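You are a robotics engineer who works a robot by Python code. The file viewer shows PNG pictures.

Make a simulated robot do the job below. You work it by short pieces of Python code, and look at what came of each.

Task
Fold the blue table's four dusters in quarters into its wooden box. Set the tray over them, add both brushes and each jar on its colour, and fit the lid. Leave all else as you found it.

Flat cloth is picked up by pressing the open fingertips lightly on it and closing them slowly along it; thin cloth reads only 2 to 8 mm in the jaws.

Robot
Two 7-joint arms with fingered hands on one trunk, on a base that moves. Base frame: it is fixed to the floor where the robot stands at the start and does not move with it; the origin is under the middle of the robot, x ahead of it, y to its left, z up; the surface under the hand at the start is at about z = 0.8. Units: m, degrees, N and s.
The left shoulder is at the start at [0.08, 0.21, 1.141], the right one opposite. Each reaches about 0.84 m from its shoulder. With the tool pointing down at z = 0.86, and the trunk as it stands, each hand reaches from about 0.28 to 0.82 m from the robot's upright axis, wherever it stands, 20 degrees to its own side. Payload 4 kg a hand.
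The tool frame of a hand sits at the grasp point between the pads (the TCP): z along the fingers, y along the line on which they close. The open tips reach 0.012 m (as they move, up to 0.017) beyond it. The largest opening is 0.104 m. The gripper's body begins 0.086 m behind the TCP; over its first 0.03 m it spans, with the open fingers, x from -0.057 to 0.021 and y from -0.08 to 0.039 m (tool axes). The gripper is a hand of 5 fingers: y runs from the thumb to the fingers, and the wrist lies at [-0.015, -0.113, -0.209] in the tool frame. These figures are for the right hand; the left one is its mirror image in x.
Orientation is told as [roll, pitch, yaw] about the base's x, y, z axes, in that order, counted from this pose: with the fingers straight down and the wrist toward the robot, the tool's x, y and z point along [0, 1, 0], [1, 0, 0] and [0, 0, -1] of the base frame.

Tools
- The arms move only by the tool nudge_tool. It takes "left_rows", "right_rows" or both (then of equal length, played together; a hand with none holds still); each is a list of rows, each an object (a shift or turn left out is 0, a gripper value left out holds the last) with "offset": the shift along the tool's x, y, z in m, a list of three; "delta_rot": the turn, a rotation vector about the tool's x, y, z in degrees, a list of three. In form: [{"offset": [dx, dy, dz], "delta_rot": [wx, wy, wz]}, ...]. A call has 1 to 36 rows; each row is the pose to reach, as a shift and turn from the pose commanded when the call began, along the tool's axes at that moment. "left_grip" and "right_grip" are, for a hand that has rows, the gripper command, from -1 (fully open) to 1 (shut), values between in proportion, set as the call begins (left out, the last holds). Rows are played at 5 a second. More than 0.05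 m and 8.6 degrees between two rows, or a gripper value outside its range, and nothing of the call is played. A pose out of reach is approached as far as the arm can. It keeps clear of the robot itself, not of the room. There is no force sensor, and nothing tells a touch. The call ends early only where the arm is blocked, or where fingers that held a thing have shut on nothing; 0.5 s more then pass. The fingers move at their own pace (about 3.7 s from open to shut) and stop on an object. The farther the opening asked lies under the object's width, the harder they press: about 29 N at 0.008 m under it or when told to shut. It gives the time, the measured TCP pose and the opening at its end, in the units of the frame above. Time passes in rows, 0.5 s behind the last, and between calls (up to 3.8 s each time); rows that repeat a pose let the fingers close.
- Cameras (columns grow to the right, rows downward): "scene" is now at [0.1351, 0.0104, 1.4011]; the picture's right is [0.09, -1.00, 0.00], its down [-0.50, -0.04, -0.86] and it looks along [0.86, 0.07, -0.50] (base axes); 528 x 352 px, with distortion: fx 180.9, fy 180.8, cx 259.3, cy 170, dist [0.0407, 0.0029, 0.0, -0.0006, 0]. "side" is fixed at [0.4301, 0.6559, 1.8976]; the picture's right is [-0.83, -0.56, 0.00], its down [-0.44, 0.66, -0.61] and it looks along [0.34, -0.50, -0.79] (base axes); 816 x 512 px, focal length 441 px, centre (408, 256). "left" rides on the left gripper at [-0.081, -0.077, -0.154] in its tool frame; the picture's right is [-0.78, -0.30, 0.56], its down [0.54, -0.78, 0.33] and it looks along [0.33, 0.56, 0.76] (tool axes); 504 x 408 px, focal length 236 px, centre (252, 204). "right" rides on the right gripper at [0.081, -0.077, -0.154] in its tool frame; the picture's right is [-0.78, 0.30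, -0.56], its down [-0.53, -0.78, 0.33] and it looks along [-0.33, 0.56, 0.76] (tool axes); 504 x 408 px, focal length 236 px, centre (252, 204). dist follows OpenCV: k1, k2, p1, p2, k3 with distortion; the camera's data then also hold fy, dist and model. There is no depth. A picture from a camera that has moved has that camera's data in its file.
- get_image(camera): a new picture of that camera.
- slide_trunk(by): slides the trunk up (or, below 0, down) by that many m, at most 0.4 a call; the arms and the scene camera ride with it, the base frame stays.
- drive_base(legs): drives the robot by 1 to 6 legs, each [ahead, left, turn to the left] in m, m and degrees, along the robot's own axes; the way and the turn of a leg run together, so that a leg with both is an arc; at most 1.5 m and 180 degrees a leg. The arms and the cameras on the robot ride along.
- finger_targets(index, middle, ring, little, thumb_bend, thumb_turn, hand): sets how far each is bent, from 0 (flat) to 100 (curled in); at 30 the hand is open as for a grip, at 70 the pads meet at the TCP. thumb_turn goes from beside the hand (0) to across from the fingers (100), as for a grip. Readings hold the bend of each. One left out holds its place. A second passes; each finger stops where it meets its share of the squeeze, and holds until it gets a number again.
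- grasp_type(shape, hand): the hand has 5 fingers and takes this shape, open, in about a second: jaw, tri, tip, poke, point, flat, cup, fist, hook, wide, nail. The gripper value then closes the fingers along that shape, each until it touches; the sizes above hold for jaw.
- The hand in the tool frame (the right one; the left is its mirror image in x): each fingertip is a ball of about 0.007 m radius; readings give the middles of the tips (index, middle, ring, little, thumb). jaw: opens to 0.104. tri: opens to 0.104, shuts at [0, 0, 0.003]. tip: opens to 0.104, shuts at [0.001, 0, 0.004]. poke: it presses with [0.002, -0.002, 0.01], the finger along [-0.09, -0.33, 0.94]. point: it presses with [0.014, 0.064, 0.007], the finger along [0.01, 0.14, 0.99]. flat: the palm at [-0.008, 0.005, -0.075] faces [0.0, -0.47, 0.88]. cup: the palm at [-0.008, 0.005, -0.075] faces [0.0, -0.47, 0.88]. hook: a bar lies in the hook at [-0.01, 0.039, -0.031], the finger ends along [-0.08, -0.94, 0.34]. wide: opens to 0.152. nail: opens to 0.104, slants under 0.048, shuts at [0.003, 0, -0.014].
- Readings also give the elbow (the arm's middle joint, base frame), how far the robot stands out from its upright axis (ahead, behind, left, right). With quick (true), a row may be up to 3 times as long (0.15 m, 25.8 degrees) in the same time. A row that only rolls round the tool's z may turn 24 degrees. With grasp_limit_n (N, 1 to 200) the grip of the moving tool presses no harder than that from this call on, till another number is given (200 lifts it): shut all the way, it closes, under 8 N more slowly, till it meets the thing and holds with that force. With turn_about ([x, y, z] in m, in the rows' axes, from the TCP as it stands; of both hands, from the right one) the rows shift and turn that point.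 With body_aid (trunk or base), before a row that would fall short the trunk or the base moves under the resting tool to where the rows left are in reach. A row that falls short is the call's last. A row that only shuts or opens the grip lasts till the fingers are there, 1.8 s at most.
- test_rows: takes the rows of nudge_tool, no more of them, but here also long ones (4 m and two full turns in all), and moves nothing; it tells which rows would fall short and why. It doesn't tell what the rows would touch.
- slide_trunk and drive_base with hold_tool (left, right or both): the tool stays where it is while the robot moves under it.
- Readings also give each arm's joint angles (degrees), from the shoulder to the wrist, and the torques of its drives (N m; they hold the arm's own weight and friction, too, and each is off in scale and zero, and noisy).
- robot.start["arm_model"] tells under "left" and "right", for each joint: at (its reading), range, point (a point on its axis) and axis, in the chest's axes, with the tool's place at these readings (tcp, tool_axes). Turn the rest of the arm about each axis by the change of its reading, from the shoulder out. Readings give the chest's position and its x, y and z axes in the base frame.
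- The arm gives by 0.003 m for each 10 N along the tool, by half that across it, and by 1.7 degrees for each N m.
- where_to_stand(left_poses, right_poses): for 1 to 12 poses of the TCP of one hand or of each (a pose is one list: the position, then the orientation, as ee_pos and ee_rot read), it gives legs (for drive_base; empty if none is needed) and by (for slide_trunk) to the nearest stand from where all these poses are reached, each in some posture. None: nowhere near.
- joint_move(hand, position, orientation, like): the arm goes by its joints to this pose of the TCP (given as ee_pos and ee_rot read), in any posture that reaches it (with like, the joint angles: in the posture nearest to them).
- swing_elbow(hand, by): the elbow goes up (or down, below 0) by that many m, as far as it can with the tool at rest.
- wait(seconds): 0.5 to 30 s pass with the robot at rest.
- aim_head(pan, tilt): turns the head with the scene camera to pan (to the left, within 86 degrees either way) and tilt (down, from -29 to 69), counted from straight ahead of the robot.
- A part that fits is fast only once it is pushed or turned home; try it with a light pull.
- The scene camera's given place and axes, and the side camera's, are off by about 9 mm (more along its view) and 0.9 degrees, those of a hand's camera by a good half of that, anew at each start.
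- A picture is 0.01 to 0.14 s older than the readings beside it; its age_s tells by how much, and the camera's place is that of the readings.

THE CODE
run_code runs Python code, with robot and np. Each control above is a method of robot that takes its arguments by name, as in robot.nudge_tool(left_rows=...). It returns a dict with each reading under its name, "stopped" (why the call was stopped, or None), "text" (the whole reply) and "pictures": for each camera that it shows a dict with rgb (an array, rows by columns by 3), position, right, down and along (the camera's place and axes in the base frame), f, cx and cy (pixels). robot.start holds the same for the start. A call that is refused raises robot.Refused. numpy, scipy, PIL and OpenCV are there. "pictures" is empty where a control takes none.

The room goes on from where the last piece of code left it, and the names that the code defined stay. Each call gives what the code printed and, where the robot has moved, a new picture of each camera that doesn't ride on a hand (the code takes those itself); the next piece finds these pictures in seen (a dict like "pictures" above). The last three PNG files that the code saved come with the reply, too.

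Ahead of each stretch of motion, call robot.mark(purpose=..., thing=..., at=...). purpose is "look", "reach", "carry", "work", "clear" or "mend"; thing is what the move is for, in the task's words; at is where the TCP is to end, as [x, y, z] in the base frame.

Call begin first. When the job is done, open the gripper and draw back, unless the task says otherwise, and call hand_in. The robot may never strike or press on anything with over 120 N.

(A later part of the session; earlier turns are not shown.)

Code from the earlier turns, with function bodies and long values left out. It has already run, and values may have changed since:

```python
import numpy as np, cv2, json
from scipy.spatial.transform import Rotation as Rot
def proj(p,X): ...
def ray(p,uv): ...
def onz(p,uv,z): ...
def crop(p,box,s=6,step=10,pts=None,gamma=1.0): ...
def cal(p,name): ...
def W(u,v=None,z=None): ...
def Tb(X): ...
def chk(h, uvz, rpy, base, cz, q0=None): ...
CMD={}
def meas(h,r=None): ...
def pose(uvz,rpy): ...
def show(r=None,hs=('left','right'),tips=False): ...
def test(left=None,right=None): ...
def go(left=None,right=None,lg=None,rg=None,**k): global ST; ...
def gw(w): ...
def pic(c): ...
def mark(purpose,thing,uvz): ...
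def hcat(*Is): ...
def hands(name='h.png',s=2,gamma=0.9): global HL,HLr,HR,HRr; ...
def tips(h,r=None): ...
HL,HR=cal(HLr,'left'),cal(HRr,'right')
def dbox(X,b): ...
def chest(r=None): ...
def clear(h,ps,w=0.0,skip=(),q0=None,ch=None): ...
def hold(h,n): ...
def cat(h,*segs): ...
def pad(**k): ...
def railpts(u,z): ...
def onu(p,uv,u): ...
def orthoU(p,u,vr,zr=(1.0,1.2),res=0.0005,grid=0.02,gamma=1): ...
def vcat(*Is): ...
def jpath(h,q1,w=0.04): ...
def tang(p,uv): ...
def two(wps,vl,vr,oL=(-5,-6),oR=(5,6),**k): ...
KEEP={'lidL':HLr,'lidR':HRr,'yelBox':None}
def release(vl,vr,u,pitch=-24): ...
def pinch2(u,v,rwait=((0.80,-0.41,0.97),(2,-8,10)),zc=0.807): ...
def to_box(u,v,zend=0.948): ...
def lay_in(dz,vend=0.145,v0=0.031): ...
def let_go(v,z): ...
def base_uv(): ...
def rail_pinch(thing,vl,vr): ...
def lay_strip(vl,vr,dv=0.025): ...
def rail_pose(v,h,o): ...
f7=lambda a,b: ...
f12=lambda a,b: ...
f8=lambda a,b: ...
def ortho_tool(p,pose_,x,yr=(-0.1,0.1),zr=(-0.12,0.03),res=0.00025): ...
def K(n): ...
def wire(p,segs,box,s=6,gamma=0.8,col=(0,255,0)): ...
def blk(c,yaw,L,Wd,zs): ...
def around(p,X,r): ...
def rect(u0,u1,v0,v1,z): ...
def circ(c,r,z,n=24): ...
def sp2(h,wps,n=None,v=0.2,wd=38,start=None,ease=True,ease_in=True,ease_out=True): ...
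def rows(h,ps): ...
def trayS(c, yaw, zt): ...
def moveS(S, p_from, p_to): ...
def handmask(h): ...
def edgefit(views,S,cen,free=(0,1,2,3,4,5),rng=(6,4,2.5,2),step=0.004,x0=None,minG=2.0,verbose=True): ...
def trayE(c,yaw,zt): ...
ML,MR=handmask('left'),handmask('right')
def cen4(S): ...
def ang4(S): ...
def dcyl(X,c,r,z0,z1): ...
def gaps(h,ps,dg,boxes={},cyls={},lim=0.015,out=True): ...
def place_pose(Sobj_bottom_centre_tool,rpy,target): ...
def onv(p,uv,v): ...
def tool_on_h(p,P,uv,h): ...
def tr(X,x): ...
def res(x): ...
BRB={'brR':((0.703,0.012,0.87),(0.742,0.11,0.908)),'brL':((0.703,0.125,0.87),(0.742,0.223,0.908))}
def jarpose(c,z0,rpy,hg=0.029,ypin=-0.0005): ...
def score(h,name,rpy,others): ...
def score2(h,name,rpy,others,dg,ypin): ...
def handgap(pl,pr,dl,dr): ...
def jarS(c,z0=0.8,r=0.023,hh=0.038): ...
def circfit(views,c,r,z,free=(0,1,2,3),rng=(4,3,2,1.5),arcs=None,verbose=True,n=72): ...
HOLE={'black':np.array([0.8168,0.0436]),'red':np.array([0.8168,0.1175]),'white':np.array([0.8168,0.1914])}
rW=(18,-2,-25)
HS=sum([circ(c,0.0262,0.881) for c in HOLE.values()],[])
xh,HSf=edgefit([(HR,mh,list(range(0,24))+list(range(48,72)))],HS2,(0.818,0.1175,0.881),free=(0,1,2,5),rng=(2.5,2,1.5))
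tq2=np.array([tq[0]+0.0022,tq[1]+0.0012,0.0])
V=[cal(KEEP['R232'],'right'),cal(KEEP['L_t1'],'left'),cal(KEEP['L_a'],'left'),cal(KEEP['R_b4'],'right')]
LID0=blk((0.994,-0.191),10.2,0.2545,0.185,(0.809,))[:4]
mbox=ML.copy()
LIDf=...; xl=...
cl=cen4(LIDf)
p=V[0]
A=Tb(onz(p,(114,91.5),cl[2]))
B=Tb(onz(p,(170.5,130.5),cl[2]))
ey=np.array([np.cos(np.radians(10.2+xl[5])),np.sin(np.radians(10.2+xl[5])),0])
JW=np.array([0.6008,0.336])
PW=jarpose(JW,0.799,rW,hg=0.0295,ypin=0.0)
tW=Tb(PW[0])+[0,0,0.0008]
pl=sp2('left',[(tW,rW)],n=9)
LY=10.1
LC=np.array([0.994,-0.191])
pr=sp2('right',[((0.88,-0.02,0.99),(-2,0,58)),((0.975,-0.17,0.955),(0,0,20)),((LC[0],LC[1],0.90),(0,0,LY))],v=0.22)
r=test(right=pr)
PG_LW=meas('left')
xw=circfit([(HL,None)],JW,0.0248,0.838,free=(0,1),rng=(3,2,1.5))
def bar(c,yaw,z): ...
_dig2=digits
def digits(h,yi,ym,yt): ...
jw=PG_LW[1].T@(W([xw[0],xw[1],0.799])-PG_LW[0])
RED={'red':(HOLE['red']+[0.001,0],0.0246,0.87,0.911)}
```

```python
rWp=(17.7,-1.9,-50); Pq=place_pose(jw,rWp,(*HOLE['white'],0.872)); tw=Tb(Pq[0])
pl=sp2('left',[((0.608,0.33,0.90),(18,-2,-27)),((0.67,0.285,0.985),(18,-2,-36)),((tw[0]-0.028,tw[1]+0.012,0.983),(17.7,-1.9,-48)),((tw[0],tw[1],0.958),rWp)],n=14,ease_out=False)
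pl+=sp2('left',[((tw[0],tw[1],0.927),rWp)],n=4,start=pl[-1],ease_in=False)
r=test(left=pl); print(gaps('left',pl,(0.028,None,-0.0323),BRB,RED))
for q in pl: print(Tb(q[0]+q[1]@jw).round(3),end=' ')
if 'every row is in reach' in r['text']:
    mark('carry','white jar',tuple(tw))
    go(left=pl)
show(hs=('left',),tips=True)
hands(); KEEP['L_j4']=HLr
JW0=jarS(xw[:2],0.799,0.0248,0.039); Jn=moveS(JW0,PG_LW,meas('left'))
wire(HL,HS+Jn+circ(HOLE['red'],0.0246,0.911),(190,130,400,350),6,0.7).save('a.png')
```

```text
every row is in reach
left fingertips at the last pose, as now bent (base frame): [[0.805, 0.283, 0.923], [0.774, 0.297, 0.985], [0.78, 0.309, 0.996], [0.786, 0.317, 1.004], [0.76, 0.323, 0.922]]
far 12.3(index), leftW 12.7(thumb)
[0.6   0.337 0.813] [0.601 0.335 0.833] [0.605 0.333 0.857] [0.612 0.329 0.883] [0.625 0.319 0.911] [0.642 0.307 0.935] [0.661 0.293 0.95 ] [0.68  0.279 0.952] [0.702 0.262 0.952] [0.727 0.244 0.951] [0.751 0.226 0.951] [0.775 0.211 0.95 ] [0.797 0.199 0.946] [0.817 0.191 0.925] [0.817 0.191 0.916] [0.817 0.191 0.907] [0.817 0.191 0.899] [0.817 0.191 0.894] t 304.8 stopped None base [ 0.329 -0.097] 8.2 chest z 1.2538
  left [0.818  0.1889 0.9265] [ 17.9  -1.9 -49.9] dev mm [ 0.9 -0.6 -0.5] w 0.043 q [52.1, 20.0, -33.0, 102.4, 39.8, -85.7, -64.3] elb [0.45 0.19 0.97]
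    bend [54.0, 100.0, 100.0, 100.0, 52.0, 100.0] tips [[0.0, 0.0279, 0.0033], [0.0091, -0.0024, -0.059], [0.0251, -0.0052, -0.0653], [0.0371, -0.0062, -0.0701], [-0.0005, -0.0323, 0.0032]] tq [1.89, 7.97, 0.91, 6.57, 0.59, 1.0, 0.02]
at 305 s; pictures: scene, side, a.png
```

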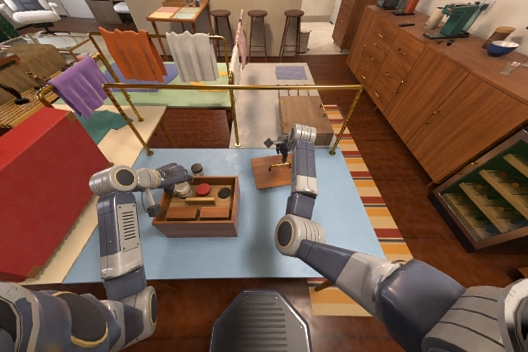

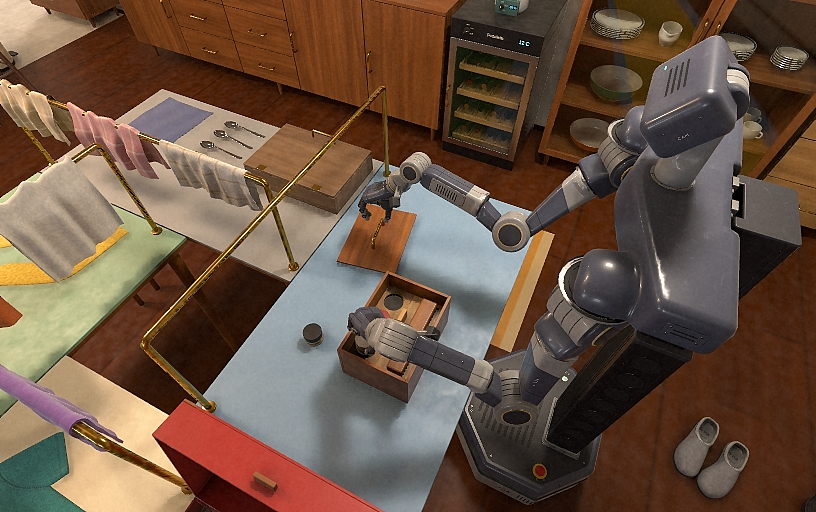

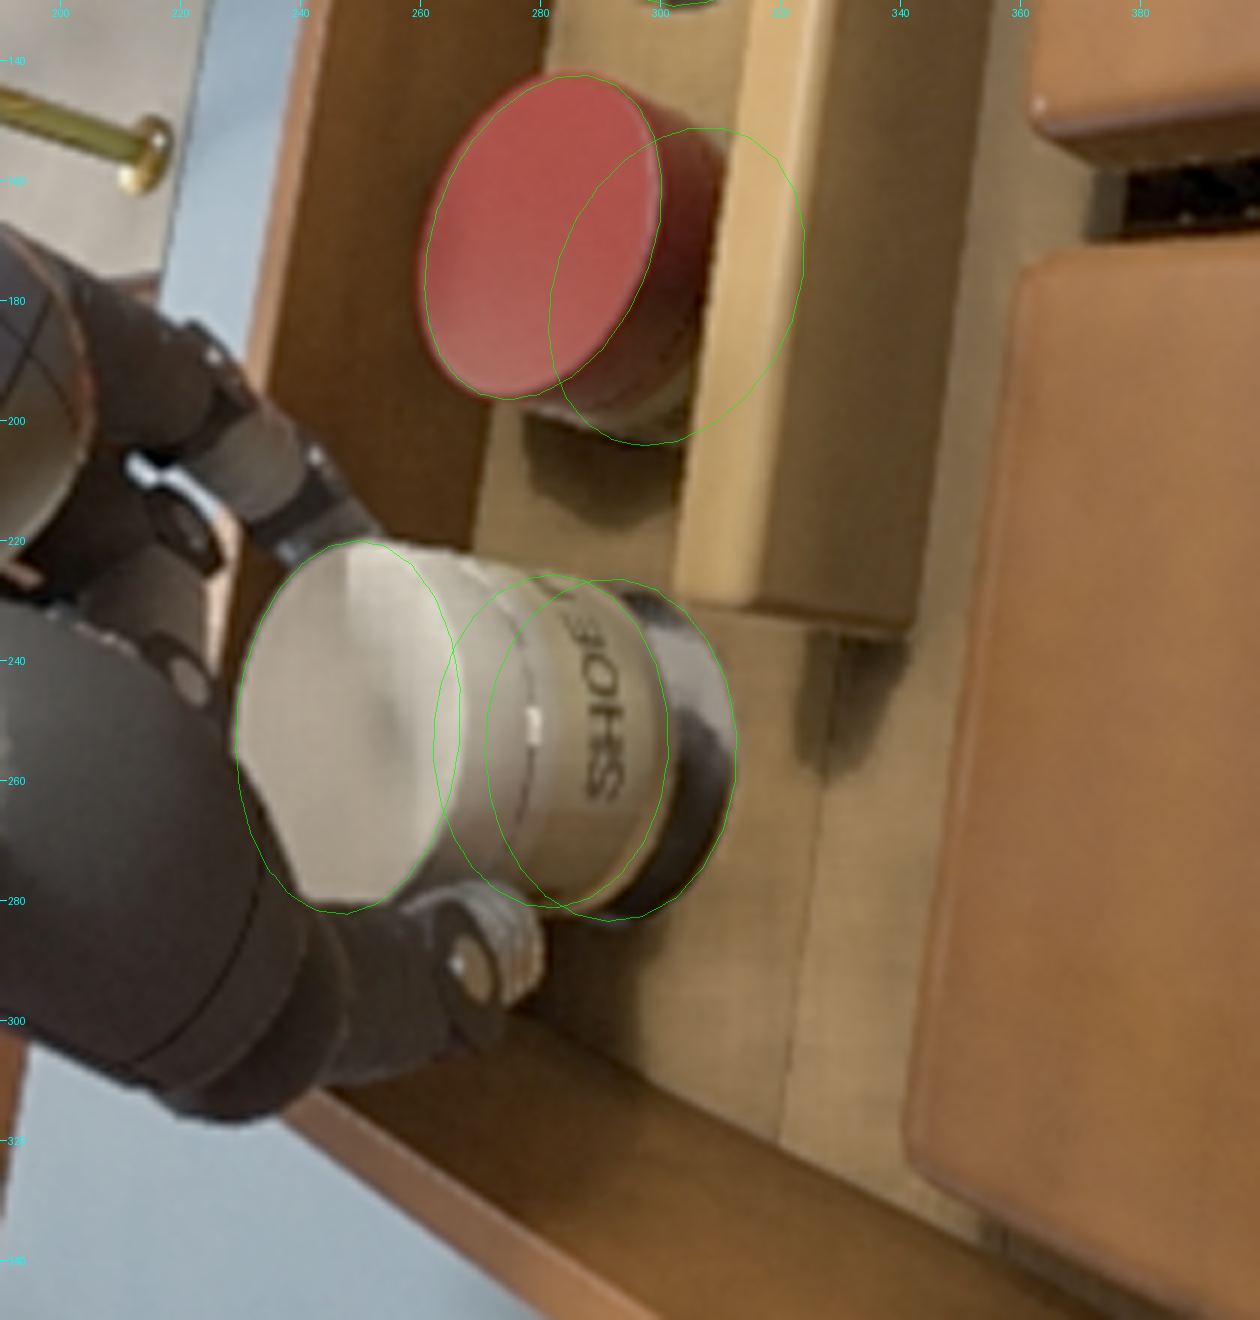

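```python
tw2=tw+[-0.0005,0.0007,0]
mark('carry','white jar',(tw2[0],tw2[1],0.9045))
go(left=[pose((tw2[0],tw2[1],z),rWp) for z in(0.923,0.919,0.915,0.911)])
show(hs=('left',),tips=True)
if abs(Tb(meas('left')[0])[2]-0.911)<0.0011:
    go(left=[pose((tw2[0],tw2[1],z),rWp) for z in(0.9075,0.9043)])
    show(hs=('left',),tips=True)
hands(); KEEP['L_j5']=HLr
wire(HL,HS+moveS(JW0,PG_LW,meas('left'))[24:]+circ(HOLE['red'],0.0246,0.911),(190,130,400,350),5,0.7).save('a.png')
```

```text
t 305.9 stopped None base [ 0.329 -0.097] 8.2 chest z 1.2538
  left [0.8175 0.1897 0.9108] [ 17.9  -1.9 -49.9] dev mm [ 0.9 -0.5 -0.2] w 0.043 q [52.5, 18.1, -33.1, 101.0, 39.2, -83.6, -66.7] elb [0.45 0.18 0.96]
    bend [54.0, 100.0, 100.0, 100.0, 52.0, 100.0] tips [[0.0, 0.0279, 0.0033], [0.0091, -0.0024, -0.059], [0.0251, -0.0052, -0.0653], [0.0371, -0.0062, -0.0701], [-0.0005, -0.0323, 0.0032]] tq [1.23, 8.07, 1.33, 6.61, 0.61, 0.98, -0.03]
t 306.7 stopped None base [ 0.329 -0.097] 8.2 chest z 1.2539
  left [0.8171 0.1898 0.9048] [ 17.9  -1.9 -49.9] dev mm [ 0.6 -0.3  0.5] w 0.043 q [52.6, 17.4, -33.0, 100.4, 39.0, -82.8, -67.6] elb [0.44 0.18 0.96]
    bend [54.0, 100.0, 100.0, 100.0, 52.0, 100.0] tips [[0.0, 0.0279, 0.0033], [0.0091, -0.0024, -0.059], [0.0251, -0.0052, -0.0653], [0.0371, -0.0062, -0.0701], [-0.0005, -0.0323, 0.0032]] tq [1.19, 7.21, 0.72, 6.08, 0.45, 0.73, 0.0]
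at 307 s; pictures: scene, side, a.png
```

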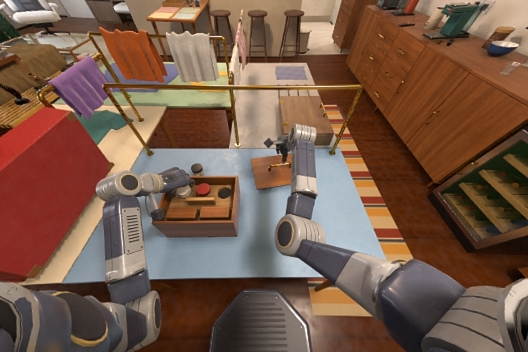

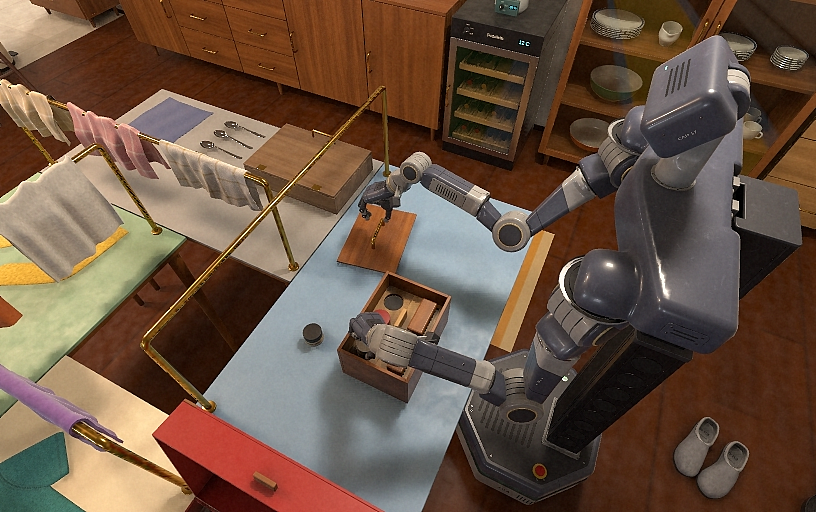

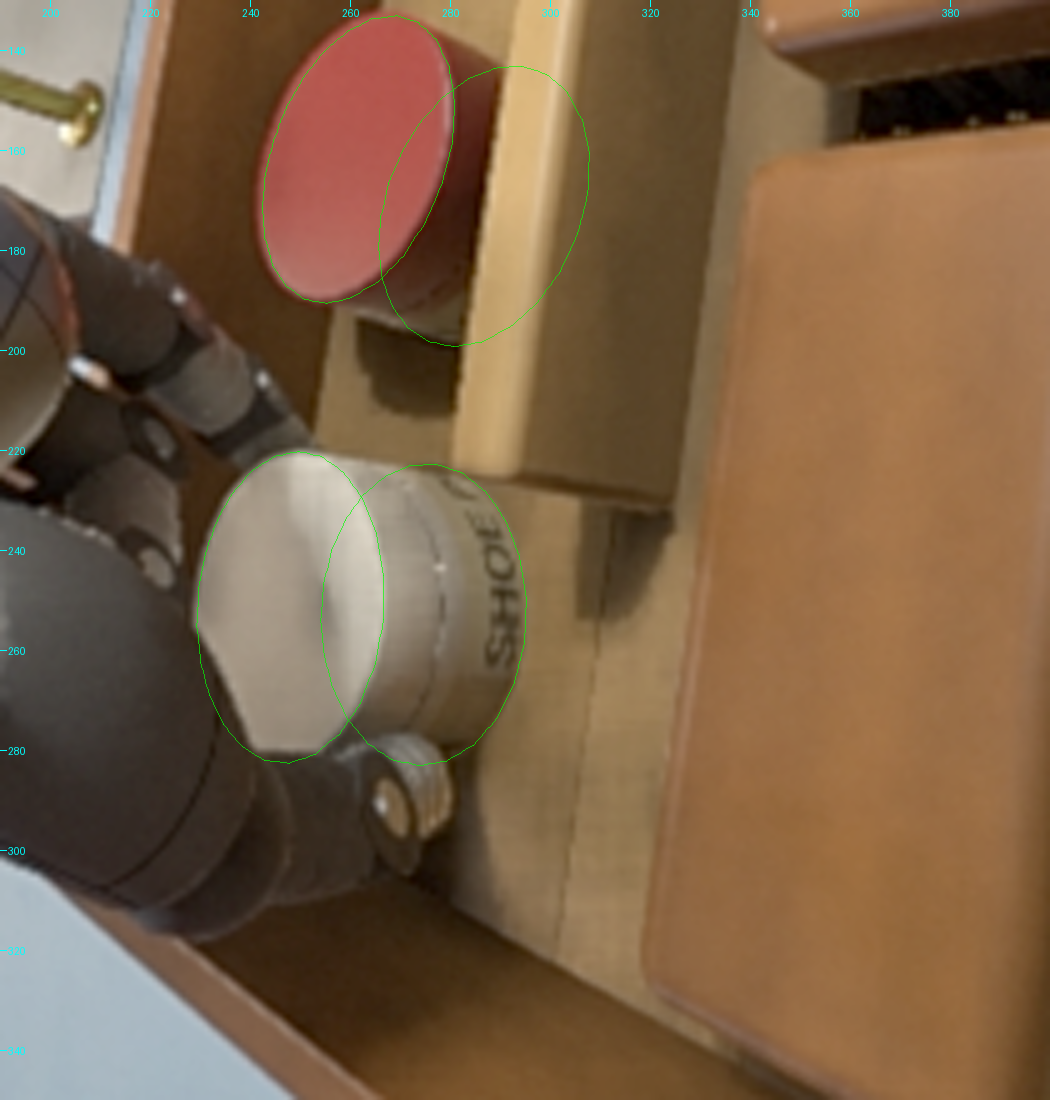

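```python
CY={'red':(HOLE['red']+[0.0005,0],0.0246,0.87,0.911),'white':(HOLE['white'],0.0246,0.87,0.911)}
def sc(rpy):
    P=jarpose(HOLE['black'],0.872,rpy,hg=0.0295,ypin=-0.0017); up=[(P[0]+[0,0,dz],P[1]) for dz in(0,0.008,0.016,0.025,0.035)]
    a=gaps('left',up,(0.028,None,-0.0323),BRB,CY,out=False); b=gaps('left',up,(0.0315,None,-0.0345),BRB,CY,out=False)
    f=lambda d:min(((v[0],k,v[1]) for k,v in d.items() if k!='table'))
    return f(a),f(b)
L_=[]
for yaw in list(range(-70,-34,5))+list(range(35,76,5)):
    for roll in(-25,-18,-10,0,10,18):
        for pit in(-6,-3,0):
            a,b=sc((roll,pit,yaw)); L_.append((b[0],a[0],(roll,pit,yaw),b[1:],a[1:]))
for sgn in(-1,1):
  for pit in(-6,-3,0):
    for t in sorted([t for t in L_ if t[2][1]==pit and np.sign(t[2][2])==sgn],key=lambda t:-t[0])[:3]: print('open %.1f held %.1f'%(t[0]*1000,t[1]*1000),t[2:],)
JK=np.array([0.9814,0.1968])
for rpy in((0,-3,-20),(0,-6,-20),(-18,-3,-10),(-18,-3,10),(-18,-3,30)):
    P=jarpose(JK,0.799,rpy,hg=0.0295,ypin=0); print(rpy,gaps('left',P,(0.04,None,-0.041),lim=0.04),chk('left',Tb(P[0]),rpy,(0.329,-0.097),1.254,q0=[30,45,-40,80,0,-85,0]))
print(chk('left',(0.817,0.044,0.905),(-18,-3,52),(0.329,-0.097),1.254,q0=[30,45,-40,80,0,-85,0]))
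```

```text
open 4.7 held 5.8 ((0, -6, -50), ('fin', 'thumb'), ('fin', 'thumb'))
open 4.0 held 5.2 ((0, -6, -55), ('rightW', 'index'), ('rightW', 'index'))
open 3.4 held 3.4 ((-10, -6, -45), ('far', 'ring'), ('far', 'ring'))
open 4.0 held 5.3 ((0, -3, -50), ('rightW', 'index'), ('rightW', 'index'))
open 2.6 held 3.8 ((0, -3, -45), ('fin', 'thumb'), ('fin', 'thumb'))
open 2.3 held 2.3 ((-10, -3, -60), ('far', 'ring'), ('far', 'ring'))
open 3.7 held 3.9 ((0, 0, -45), ('fin', 'thumb'), ('far', 'middle'))
open 2.4 held 3.2 ((0, 0, -50), ('rightW', 'index'), ('rightW', 'index'))
open 1.2 held 1.2 ((-10, 0, -60), ('far', 'ring'), ('far', 'ring'))
open 7.6 held 9.0 ((-18, -6, 50), ('far', 'index'), ('far', 'index'))
open 7.1 held 7.1 ((-25, -6, 50), ('fin', 'little'), ('fin', 'little'))
open 6.7 held 6.7 ((-25, -6, 55), ('fin', 'little'), ('fin', 'little'))
open 6.9 held 8.2 ((-18, -3, 55), ('rightW', 'thumb'), ('rightW', 'thumb'))
open 6.9 held 7.9 ((-18, -3, 50), ('far', 'index'), ('far', 'index'))
open 6.6 held 6.6 ((-25, -3, 50), ('fin', 'little'), ('fin', 'little'))
open 7.6 held 8.9 ((-18, 0, 55), ('rightW', 'thumb'), ('rightW', 'thumb'))
open 6.1 held 6.1 ((-25, 0, 50), ('fin', 'little'), ('fin', 'little'))
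open 5.8 held 6.7 ((-10, 0, 55), ('far', 'index'), ('far', 'index'))
(0, -3, -20) far 34.6(cam), leftW 35.9(wrist), table 18.9(thumb) left e=0.000/0.0 q=[23.0, 42.0, -14.0, 48.0, 34.0, -57.0, -41.0] elbow=[0.58 0.19 1.02]
(0, -6, -20) far 28.3(wrist), leftW 28.4(wrist), table 16.7(thumb) left e=0.000/0.0 q=[24.0, 40.0, -14.0, 50.0, 37.0, -55.0, -43.0] elbow=[0.57 0.19 1.01]
(-18, -3, -10) far 35.8(wrist), leftW 35.8(wrist), table 18.8(thumb) left e=0.000/0.0 q=[23.0, 46.0, -4.0, 38.0, 42.0, -60.0, -38.0] elbow=[0.59 0.19 1.03]
(-18, -3, 10) far 15.1(wrist), leftW 15.1(wrist), table 18.8(thumb) left e=0.000/0.0 q=[21.0, 36.0, -6.0, 53.0, 27.0, -52.0, -9.0] elbow=[0.56 0.17 1.  ]
(-18, -3, 30) far 5.8(wrist), leftW 11.7(wrist), table 18.8(thumb) left e=0.000/0.0 q=[14.0, 31.0, -3.0, 61.0, 4.0, -49.0, 24.0] elbow=[0.54 0.15 0.99]
left e=0.000/0.0 q=[-10.0, 10.0, -14.0, 104.0, -32.0, -87.0, 77.0] elbow=[0.44 0.11 0.96]
at 307 s; pictures: none, as the robot has not moved
```

```python
def on_toolx(p,P,uv,x):
    o,d=ray(p,uv); o=P[1].T@(o-P[0]); d=P[1].T@d; return (o+d*(x-o[0])/d[0]).round(3)
Pj2=pose((0.6005,0.3347,0.8319),(17.7,-1.9,-24.8)); pj2=cal(KEEP['L_j2'],'left')
print('open: middle DIP',on_toolx(pj2,Pj2,(228,240),0.002),'PIP',on_toolx(pj2,Pj2,(221,210),0.001),'index DIP',on_toolx(pj2,Pj2,(240,200),-0.008),'PIP',on_toolx(pj2,Pj2,(225,187),-0.012))
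pj3=cal(KEEP['L_j3'],'left')
print('held: middle DIP',on_toolx(pj3,PG_LW,(222,244),0.002),'PIP',on_toolx(pj3,PG_LW,(222,217),0.001),'index DIP',on_toolx(pj3,PG_LW,(243,207),-0.008),'PIP',on_toolx(pj3,PG_LW,(227,191),-0.012),'thumb IP',on_toolx(pj3,PG_LW,(269,292),-0.008))
_dig3=digits
def digits(h,yi,ym,yt):
    A,N=_dig3(h,yi,ym,yt); t=np.linspace(0,1,5)[:,None]
    for nm,pts in(('ring',[(-0.007,-0.055),(-0.001,-0.038),(0.024,-0.035),(0.031,-0.08)]),('little',[(-0.008,-0.062),(-0.001,-0.048),(0.019,-0.045),(0.026,-0.083)]))+((('middle',[(-0.003,-0.047),(0.003,-0.029),(0.031,-0.029),(0.033,-0.078)]),) if ym is None else ()):
        k=[i for i,n in enumerate(N) if n==nm]; pts=np.array(pts); A[k,1:3]=np.concatenate([pts[j]*(1-t)+pts[j+1]*t for j in range(3)])
    return A,N
for rpy in((0,-4,-50),(4,-4,-50),(4,-6,-52),(-18,0,55),(-14,0,55),(-14,-2,53),(-10,-2,55)):
    a,b=sc(rpy); print(rpy,'held %.1f'%(a[0]*1000),a[1:],'open %.1f'%(b[0]*1000),b[1:])
```

```text
open: middle DIP [ 0.002  0.002 -0.029] PIP [ 0.001  0.03  -0.028] index DIP [-0.008  0.043 -0.008] PIP [-0.012  0.043 -0.033]
held: middle DIP [ 0.002 -0.003 -0.037] PIP [ 0.001  0.022 -0.029] index DIP [-0.008  0.036 -0.007] PIP [-0.012  0.039 -0.032] thumb IP [-0.008 -0.041 -0.012]
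(0, -4, -50) held 5.5 ('far', 'ring') open 4.5 ('rightW', 'index')
(4, -4, -50) held 4.5 ('rightW', 'index') open 3.3 ('rightW', 'index')
(4, -6, -52) held 4.9 ('rightW', 'index') open 3.7 ('rightW', 'index')
(-18, 0, 55) held 8.9 ('rightW', 'thumb') open 7.6 ('rightW', 'thumb')
(-14, 0, 55) held 8.2 ('rightW', 'thumb') open 6.9 ('rightW', 'thumb')
(-14, -2, 53) held 7.8 ('far', 'index') open 6.8 ('far', 'index')
(-10, -2, 55) held 6.7 ('rightW', 'thumb') open 5.6 ('rightW', 'thumb')
at 307 s; pictures: none, as the robot has not moved
```

```python
rK=(-17,0,-10); PK=jarpose(JK,0.799,rK,hg=0.0295,ypin=0.0); tK=Tb(PK[0])+[0,0,0.0006]
pl=[pose((tw2[0],tw2[1],0.905),rWp),pose((tw2[0]-0.0003,tw2[1]+0.0003,0.906),rWp),pose((tw2[0]-0.0006,tw2[1]+0.0006,0.909),rWp)]
pl+=sp2('left',[((tw2[0]-0.001,tw2[1]+0.001,0.935),rWp),((0.825,0.19,0.972),(14,-1.5,-46))],start=pl[-1],n=5,ease_out=False)
print(gaps('left',pl,(0.033,None,-0.0345),BRB,RED))
mark('clear','white jar',(0.825,0.19,0.972))
go(left=pl,lg=gw(0.052))
KEEP['L_j6']=robot.get_image(camera='left')['pictures']['left']
pl=sp2('left',[((0.89,0.193,0.99),(2,0,-30)),((0.965,0.197,0.955),(-13,0,-14)),((tK[0],tK[1],0.885),rK)],ease_in=False)
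tH=np.array([LC[0]+0.003*np.cos(np.radians(LY)),LC[1]+0.003*np.sin(np.radians(LY))+0.0012,0.8465])
pr=sp2('right',[(tH,(0,0,LY))],n=len(pl))
r=test(left=pl,right=pr); print(len(pl),gaps('left',pl,(0.04,None,-0.041),BRB,CY,lim=0.03)); clear('left',pl,0.06)
if 'every row is in reach' in r['text']:
    mark('reach','black jar',tuple(tK))
    go(left=pl,right=pr,lg=gw(0.066))
show(tips=True)
hands(); KEEP['L_k1']=HLr; KEEP['R_l2']=HRr
xk=circfit([(HL,None)],JK,0.0247,0.838,free=(0,1),rng=(4,3,2,1.5))
hcat(wire(cal(KEEP['L_j6'],'left'),HS+circ(HOLE['red'],0.0246,0.911)+circ(HOLE['white'],0.0246,0.911),(220,100,400,300),4,0.7),wire(HL,jarS(xk[:2],0.799,0.0247,0.039),(190,150,390,350),4)).save('a.png')
wire(HR,LIDf+bar(LC,LY,0.8087),(140,150,340,340),5).save('b.png')
```

```text
far 9.7(index), leftW 7.8(thumb), traytop 12.0(thumb), red 11.1(index)
every row is in reach
left fingertips at the last pose, as now bent (base frame): [[0.978, 0.33, 0.881], [0.941, 0.355, 0.927], [0.939, 0.373, 0.931], [0.937, 0.385, 0.933], [0.911, 0.333, 0.881]]
right fingertips at the last pose, as now bent (base frame): [[1.037, -0.034, 0.842], [1.042, -0.049, 0.842], [1.015, -0.076, 0.901], [1.016, -0.087, 0.908], [0.986, -0.059, 0.843]]
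9 
left ikerr 0.000 q [32.0, 50.0, -28.0, 46.0, 51.0, -64.0, -23.0] {}
t 311.8 stopped None base [ 0.329 -0.097] 8.2 chest z 1.2542
  left [0.982  0.1976 0.8841] [-17.1   0.1 -10.1] dev mm [ 0.4 -0.2 -0.9] w 0.0672 q [28.7, 48.5, -19.1, 47.3, 44.7, -66.9, -24.6] elb [0.59 0.22 1.04]
    bend [44.0, 93.0, 95.0, 96.0, 44.0, 100.0] tips [[0.0009, 0.0403, 0.0039], [0.0085, -0.0038, -0.0466], [0.0253, -0.0078, -0.0566], [0.0357, -0.0093, -0.0623], [0.0006, -0.0417, 0.0039]] tq [2.54, 15.05, 1.65, 6.78, 0.57, 0.71, 0.1]
  right [ 0.9974 -0.1902  0.8466] [ 0.2  0.  10.1] dev mm [ 0.5 -0.9  0.1] w 0.0403 q [-28.4, 46.8, 42.4, 52.2, -19.0, -54.4, -17.1] elb [ 0.59 -0.2   1.04]
    bend [54.0, 55.0, 95.0, 96.0, 55.0, 100.0] tips [[0.0077, 0.027, 0.0042], [-0.0083, 0.0278, 0.0036], [-0.0251, -0.0074, -0.0552], [-0.0358, -0.0095, -0.0618], [0.0005, -0.0294, 0.003]] tq [0.07, 13.79, -2.86, 5.24, 0.09, 0.76, -0.07]
circle [0.9821 0.1959 0.838  0.0247] n 66 med 0.12
at 312 s; pictures: scene, side, a.png, b.png
```

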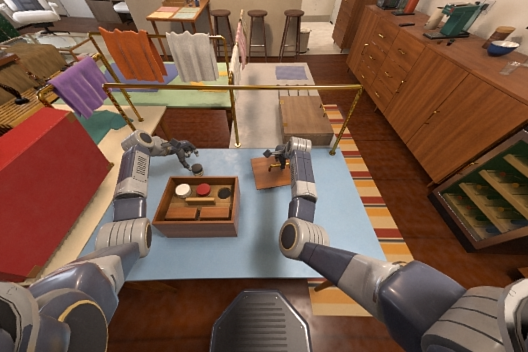

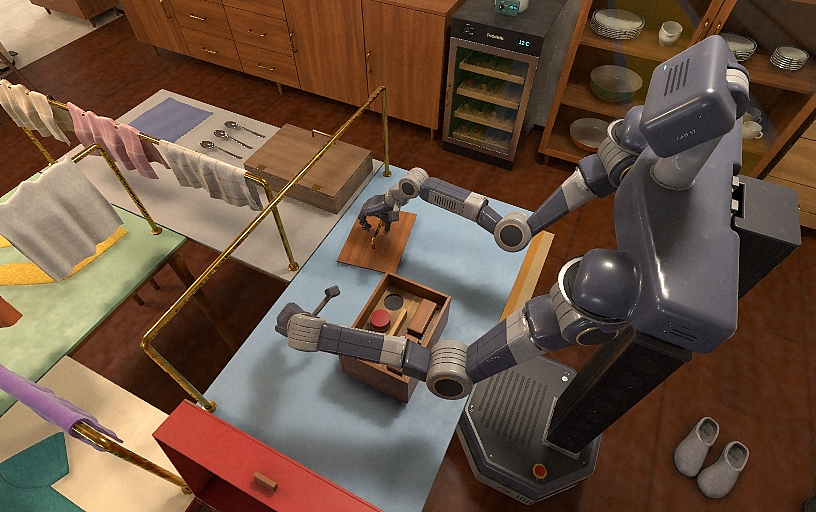

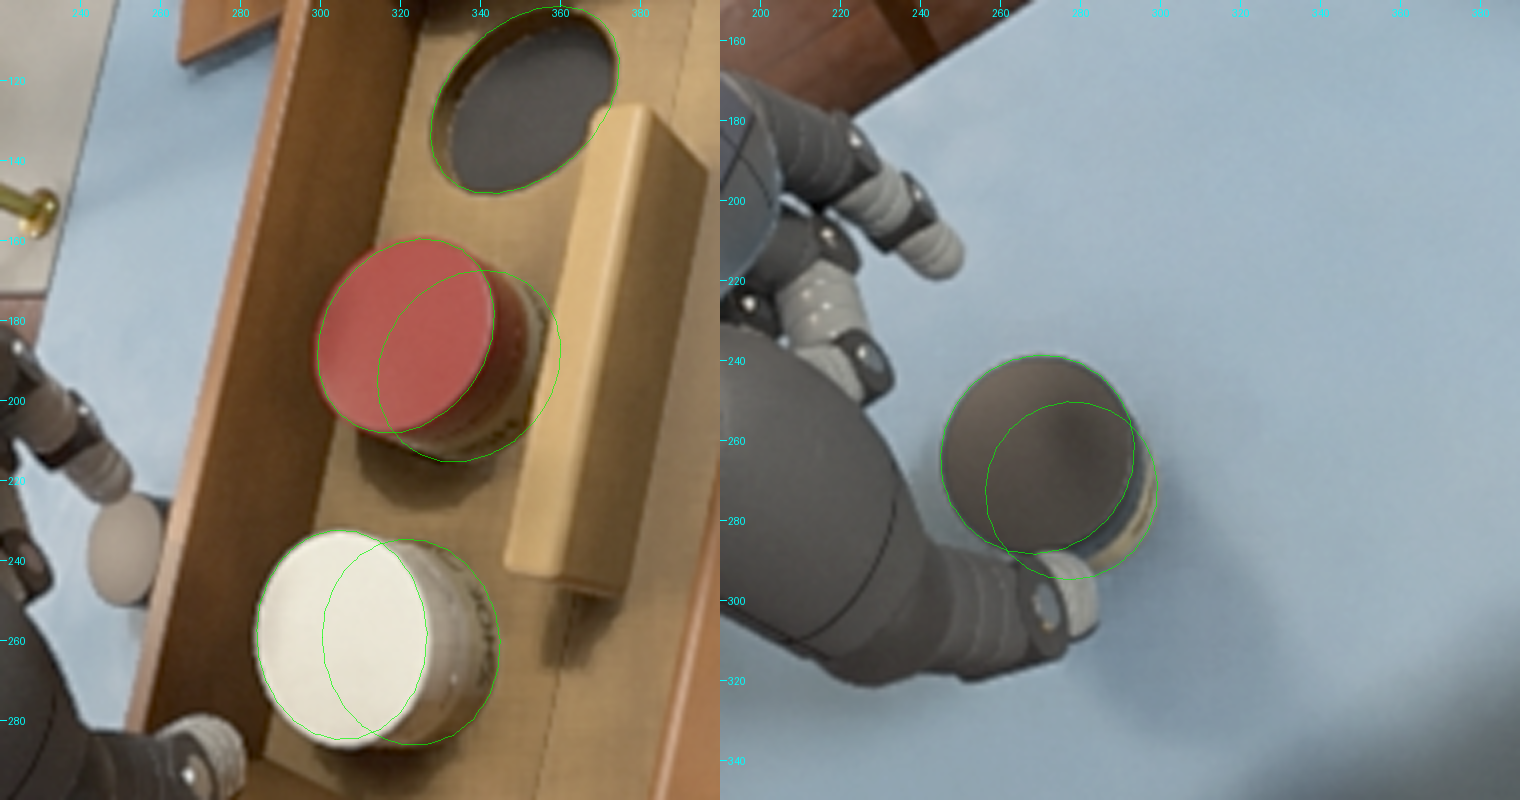

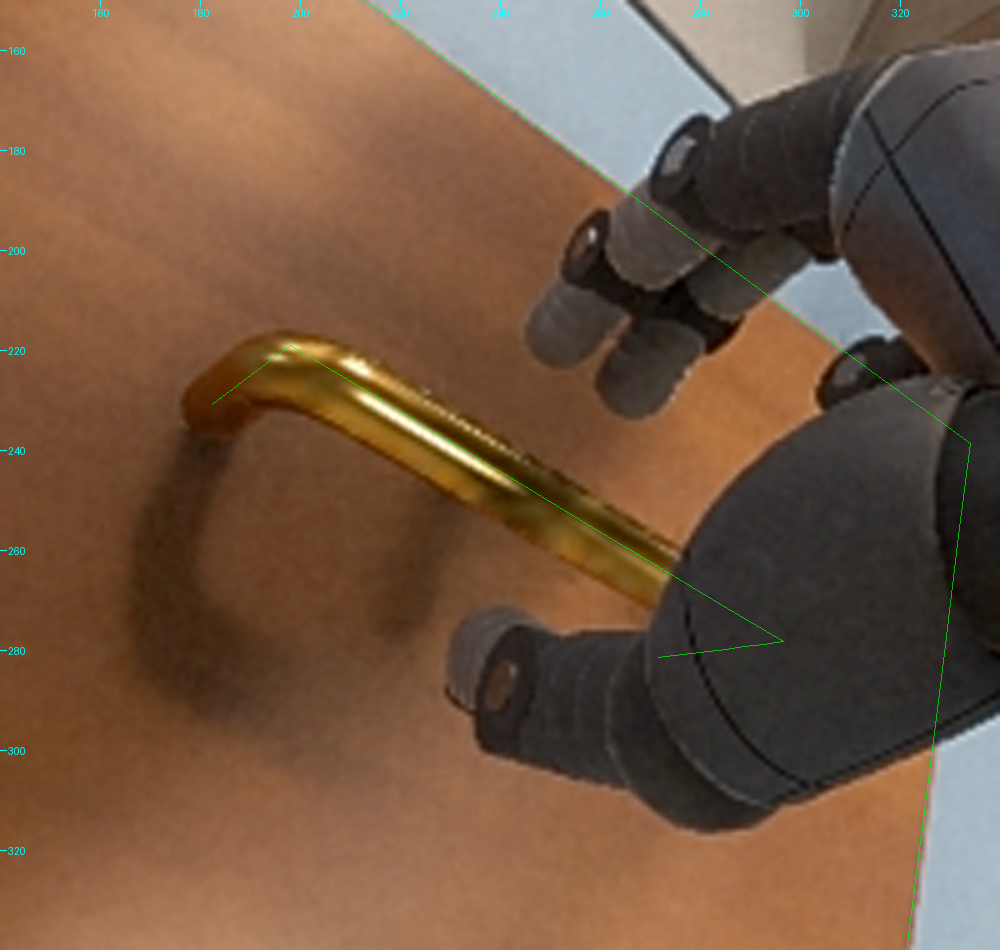

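```python
JK=xk[:2].copy(); PK=jarpose(JK,0.799,rK,hg=0.0295,ypin=0.0); tK=Tb(PK[0])+[-0.0004,-0.0003,0.0007]
pl=sp2('left',[(tK,rK)],n=6)
tH=tH+[-0.0008,0,-0.0015]
mark('reach','black jar',tuple(tK))
go(left=pl,right=sp2('right',[(tH,(0,0,LY))],n=6))
p=pic('left'); xk=circfit([(p,None)],JK,0.0247,0.838,free=(0,1),rng=(4,3,2,1.5)); off=meas('left')[1].T@(W([xk[0],xk[1],0.8285])-meas('left')[0]); print('before closing',off.round(4))
if np.abs(off[:2]).max()<0.003:
    go(left=hold('left',1),lg=1,grasp_limit_n=8)
show(tips=True)
hands(); KEEP['L_k2']=HLr
PG_LK=meas('left')
xk=circfit([(HL,None)],JK,0.0247,0.838,free=(0,1),rng=(3,2,1.5)); print('at pinch height',(PG_LK[1].T@(W([xk[0],xk[1],0.8285])-PG_LK[0])).round(4))
wire(HL,jarS(xk[:2],0.799,0.0247,0.039),(180,160,340,330),6,0.7).save('a.png')
```

```text
circle [0.9821 0.1957 0.838  0.0247] n 55 med 0.26
before closing [-0.0003 -0.0004  0.0026]
t 315.2 stopped None base [ 0.329 -0.097] 8.2 chest z 1.2543
  left [0.9825 0.1968 0.8313] [-17.1   0.1 -10.1] dev mm [ 0.7  0.1 -1.2] w 0.043 q [27.0, 47.4, -17.9, 38.6, 46.6, -59.5, -31.2] elb [0.59 0.21 1.04]
    bend [54.0, 97.0, 99.0, 99.0, 52.0, 100.0] tips [[-0.0001, 0.0275, 0.0047], [0.0092, -0.0035, -0.0534], [0.0251, -0.0072, -0.0602], [0.0353, -0.0074, -0.066], [-0.0002, -0.0317, 0.0032]] tq [1.68, 16.51, 1.32, 6.99, 0.62, 0.61, 0.02]
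  right [ 0.9966 -0.1905  0.845 ] [ 0.2  0.  10.1] dev mm [ 0.4 -1.2  0. ] w 0.0403 q [-28.4, 46.6, 42.5, 52.3, -18.9, -54.3, -17.2] elb [ 0.59 -0.2   1.04]
    bend [54.0, 55.0, 95.0, 96.0, 55.0, 100.0] tips [[0.0077, 0.027, 0.0042], [-0.0083, 0.0278, 0.0036], [-0.0251, -0.0074, -0.0552], [-0.0358, -0.0095, -0.0618], [0.0005, -0.0294, 0.003]] tq [0.32, 14.11, -2.91, 4.96, 0.1, 0.8, -0.06]
circle [0.9807 0.1961 0.838  0.0247] n 52 med 0.21
at pinch height [-0.0001 -0.0017  0.003 ]
at 315 s; pictures: scene, side, a.png
```

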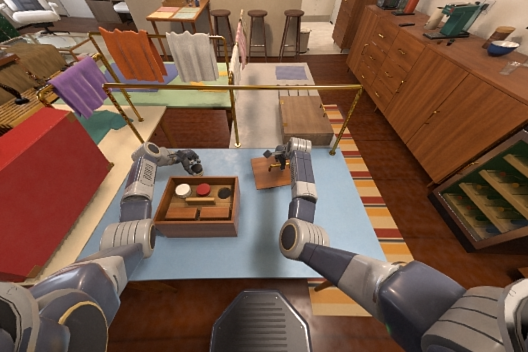

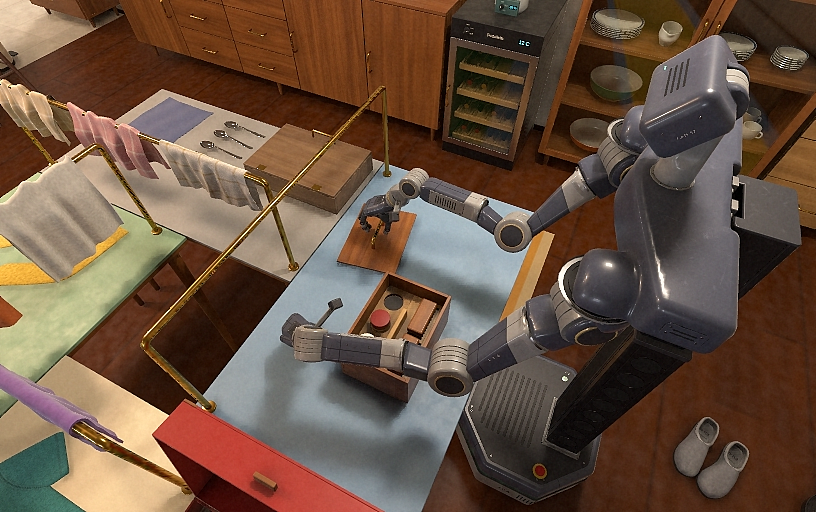

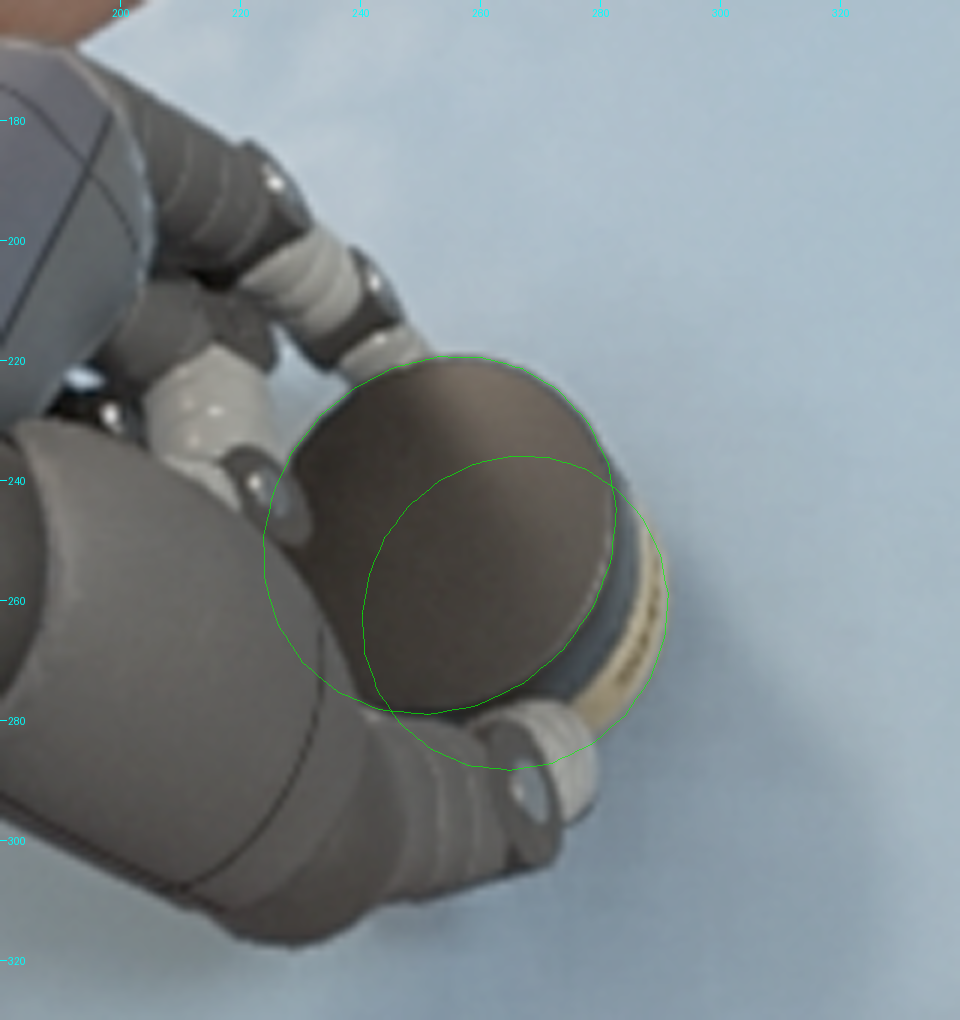

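```python
jk=PG_LK[1].T@(W([xk[0],xk[1],0.799])-PG_LK[0]); print(jk.round(4))
rKp=(-17,0,54); Pq=place_pose(jk,rKp,(*HOLE['black'],0.872)); tk=Tb(Pq[0])
pl=sp2('left',[((0.978,0.195,0.905),(-17,0,-4)),((0.92,0.145,0.985),(-17,0,22)),((tk[0]+0.012,tk[1]+0.016,0.982),(-17,0,49)),((tk[0],tk[1],0.955),rKp)],n=15,ease_out=False)
pl+=sp2('left',[((tk[0],tk[1],0.926),rKp)],n=4,start=pl[-1],ease_in=False)
r=test(left=pl); print(gaps('left',pl,(0.028,None,-0.0323),BRB,CY), handgap(pl,hold('right',len(pl)),(0.028,None,-0.0323),(0.028,0.028,-0.03))); clear('left',pl[:12],0.045)
for q in pl: print(Tb(q[0]+q[1]@jk).round(3),end=' ')
al=[CMD['left']]+pl; print(max(np.degrees(Rot.from_matrix(a[1].T@b[1]).magnitude()) for a,b in zip(al,al[1:])))
if 'every row is in reach' in r['text']:
    mark('carry','black jar',tuple(tk))
    go(left=pl)
show(hs=('left',),tips=True)
hands(); KEEP['L_k3']=HLr
JK0=jarS(xk[:2],0.799,0.0247,0.039); Jn=moveS(JK0,PG_LK,meas('left'))
wire(HL,HS+Jn+circ(HOLE['red'],0.0246,0.911),(170,150,370,350),7,0.6).save('a.png')
```

```text
[ 0.0086 -0.0016  0.0312]
every row is in reach
left fingertips at the last pose, as now bent (base frame): [[0.817, 0.183, 0.921], [0.78, 0.166, 0.973], [0.763, 0.172, 0.976], [0.752, 0.178, 0.978], [0.789, 0.13, 0.922]]
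far 10.8(index), rightW 11.6(thumb) 0.119
left ikerr 0.000 q [19.0, 26.0, -31.0, 107.0, -8.0, -95.0, 57.0] {'table': (0.032, 0, [0.028, 0.03, -0.001])}
[0.98  0.196 0.814] [0.979 0.196 0.835] [0.978 0.195 0.859] [0.975 0.193 0.881] [0.968 0.187 0.903] [0.956 0.177 0.924] [0.942 0.165 0.94 ] [0.927 0.151 0.951] [0.913 0.138 0.953] [0.896 0.123 0.953] [0.876 0.106 0.952] [0.857 0.088 0.952] [0.839 0.071 0.951] [0.826 0.057 0.948] [0.817 0.044 0.923] [0.817 0.044 0.915] [0.817 0.044 0.906] [0.817 0.044 0.898] [0.817 0.044 0.894] 5.869860006632575
t 319.7 stopped None base [ 0.329 -0.097] 8.2 chest z 1.2535
  left [0.8176 0.045  0.9257] [-17.   -0.1  54. ] dev mm [ 0.6 -0.4 -0.3] w 0.0434 q [7.9, 15.8, -35.4, 106.2, -25.6, -96.9, 79.6] elb [0.47 0.13 0.96]
    bend [54.0, 100.0, 100.0, 100.0, 53.0, 100.0] tips [[-0.0001, 0.0275, 0.0047], [0.0096, -0.0033, -0.0575], [0.0254, -0.0049, -0.0648], [0.0372, -0.0056, -0.0701], [-0.0002, -0.0317, 0.0032]] tq [1.42, 8.0, 1.01, 6.67, -0.75, 0.78, 0.03]
at 320 s; pictures: scene, side, a.png
```

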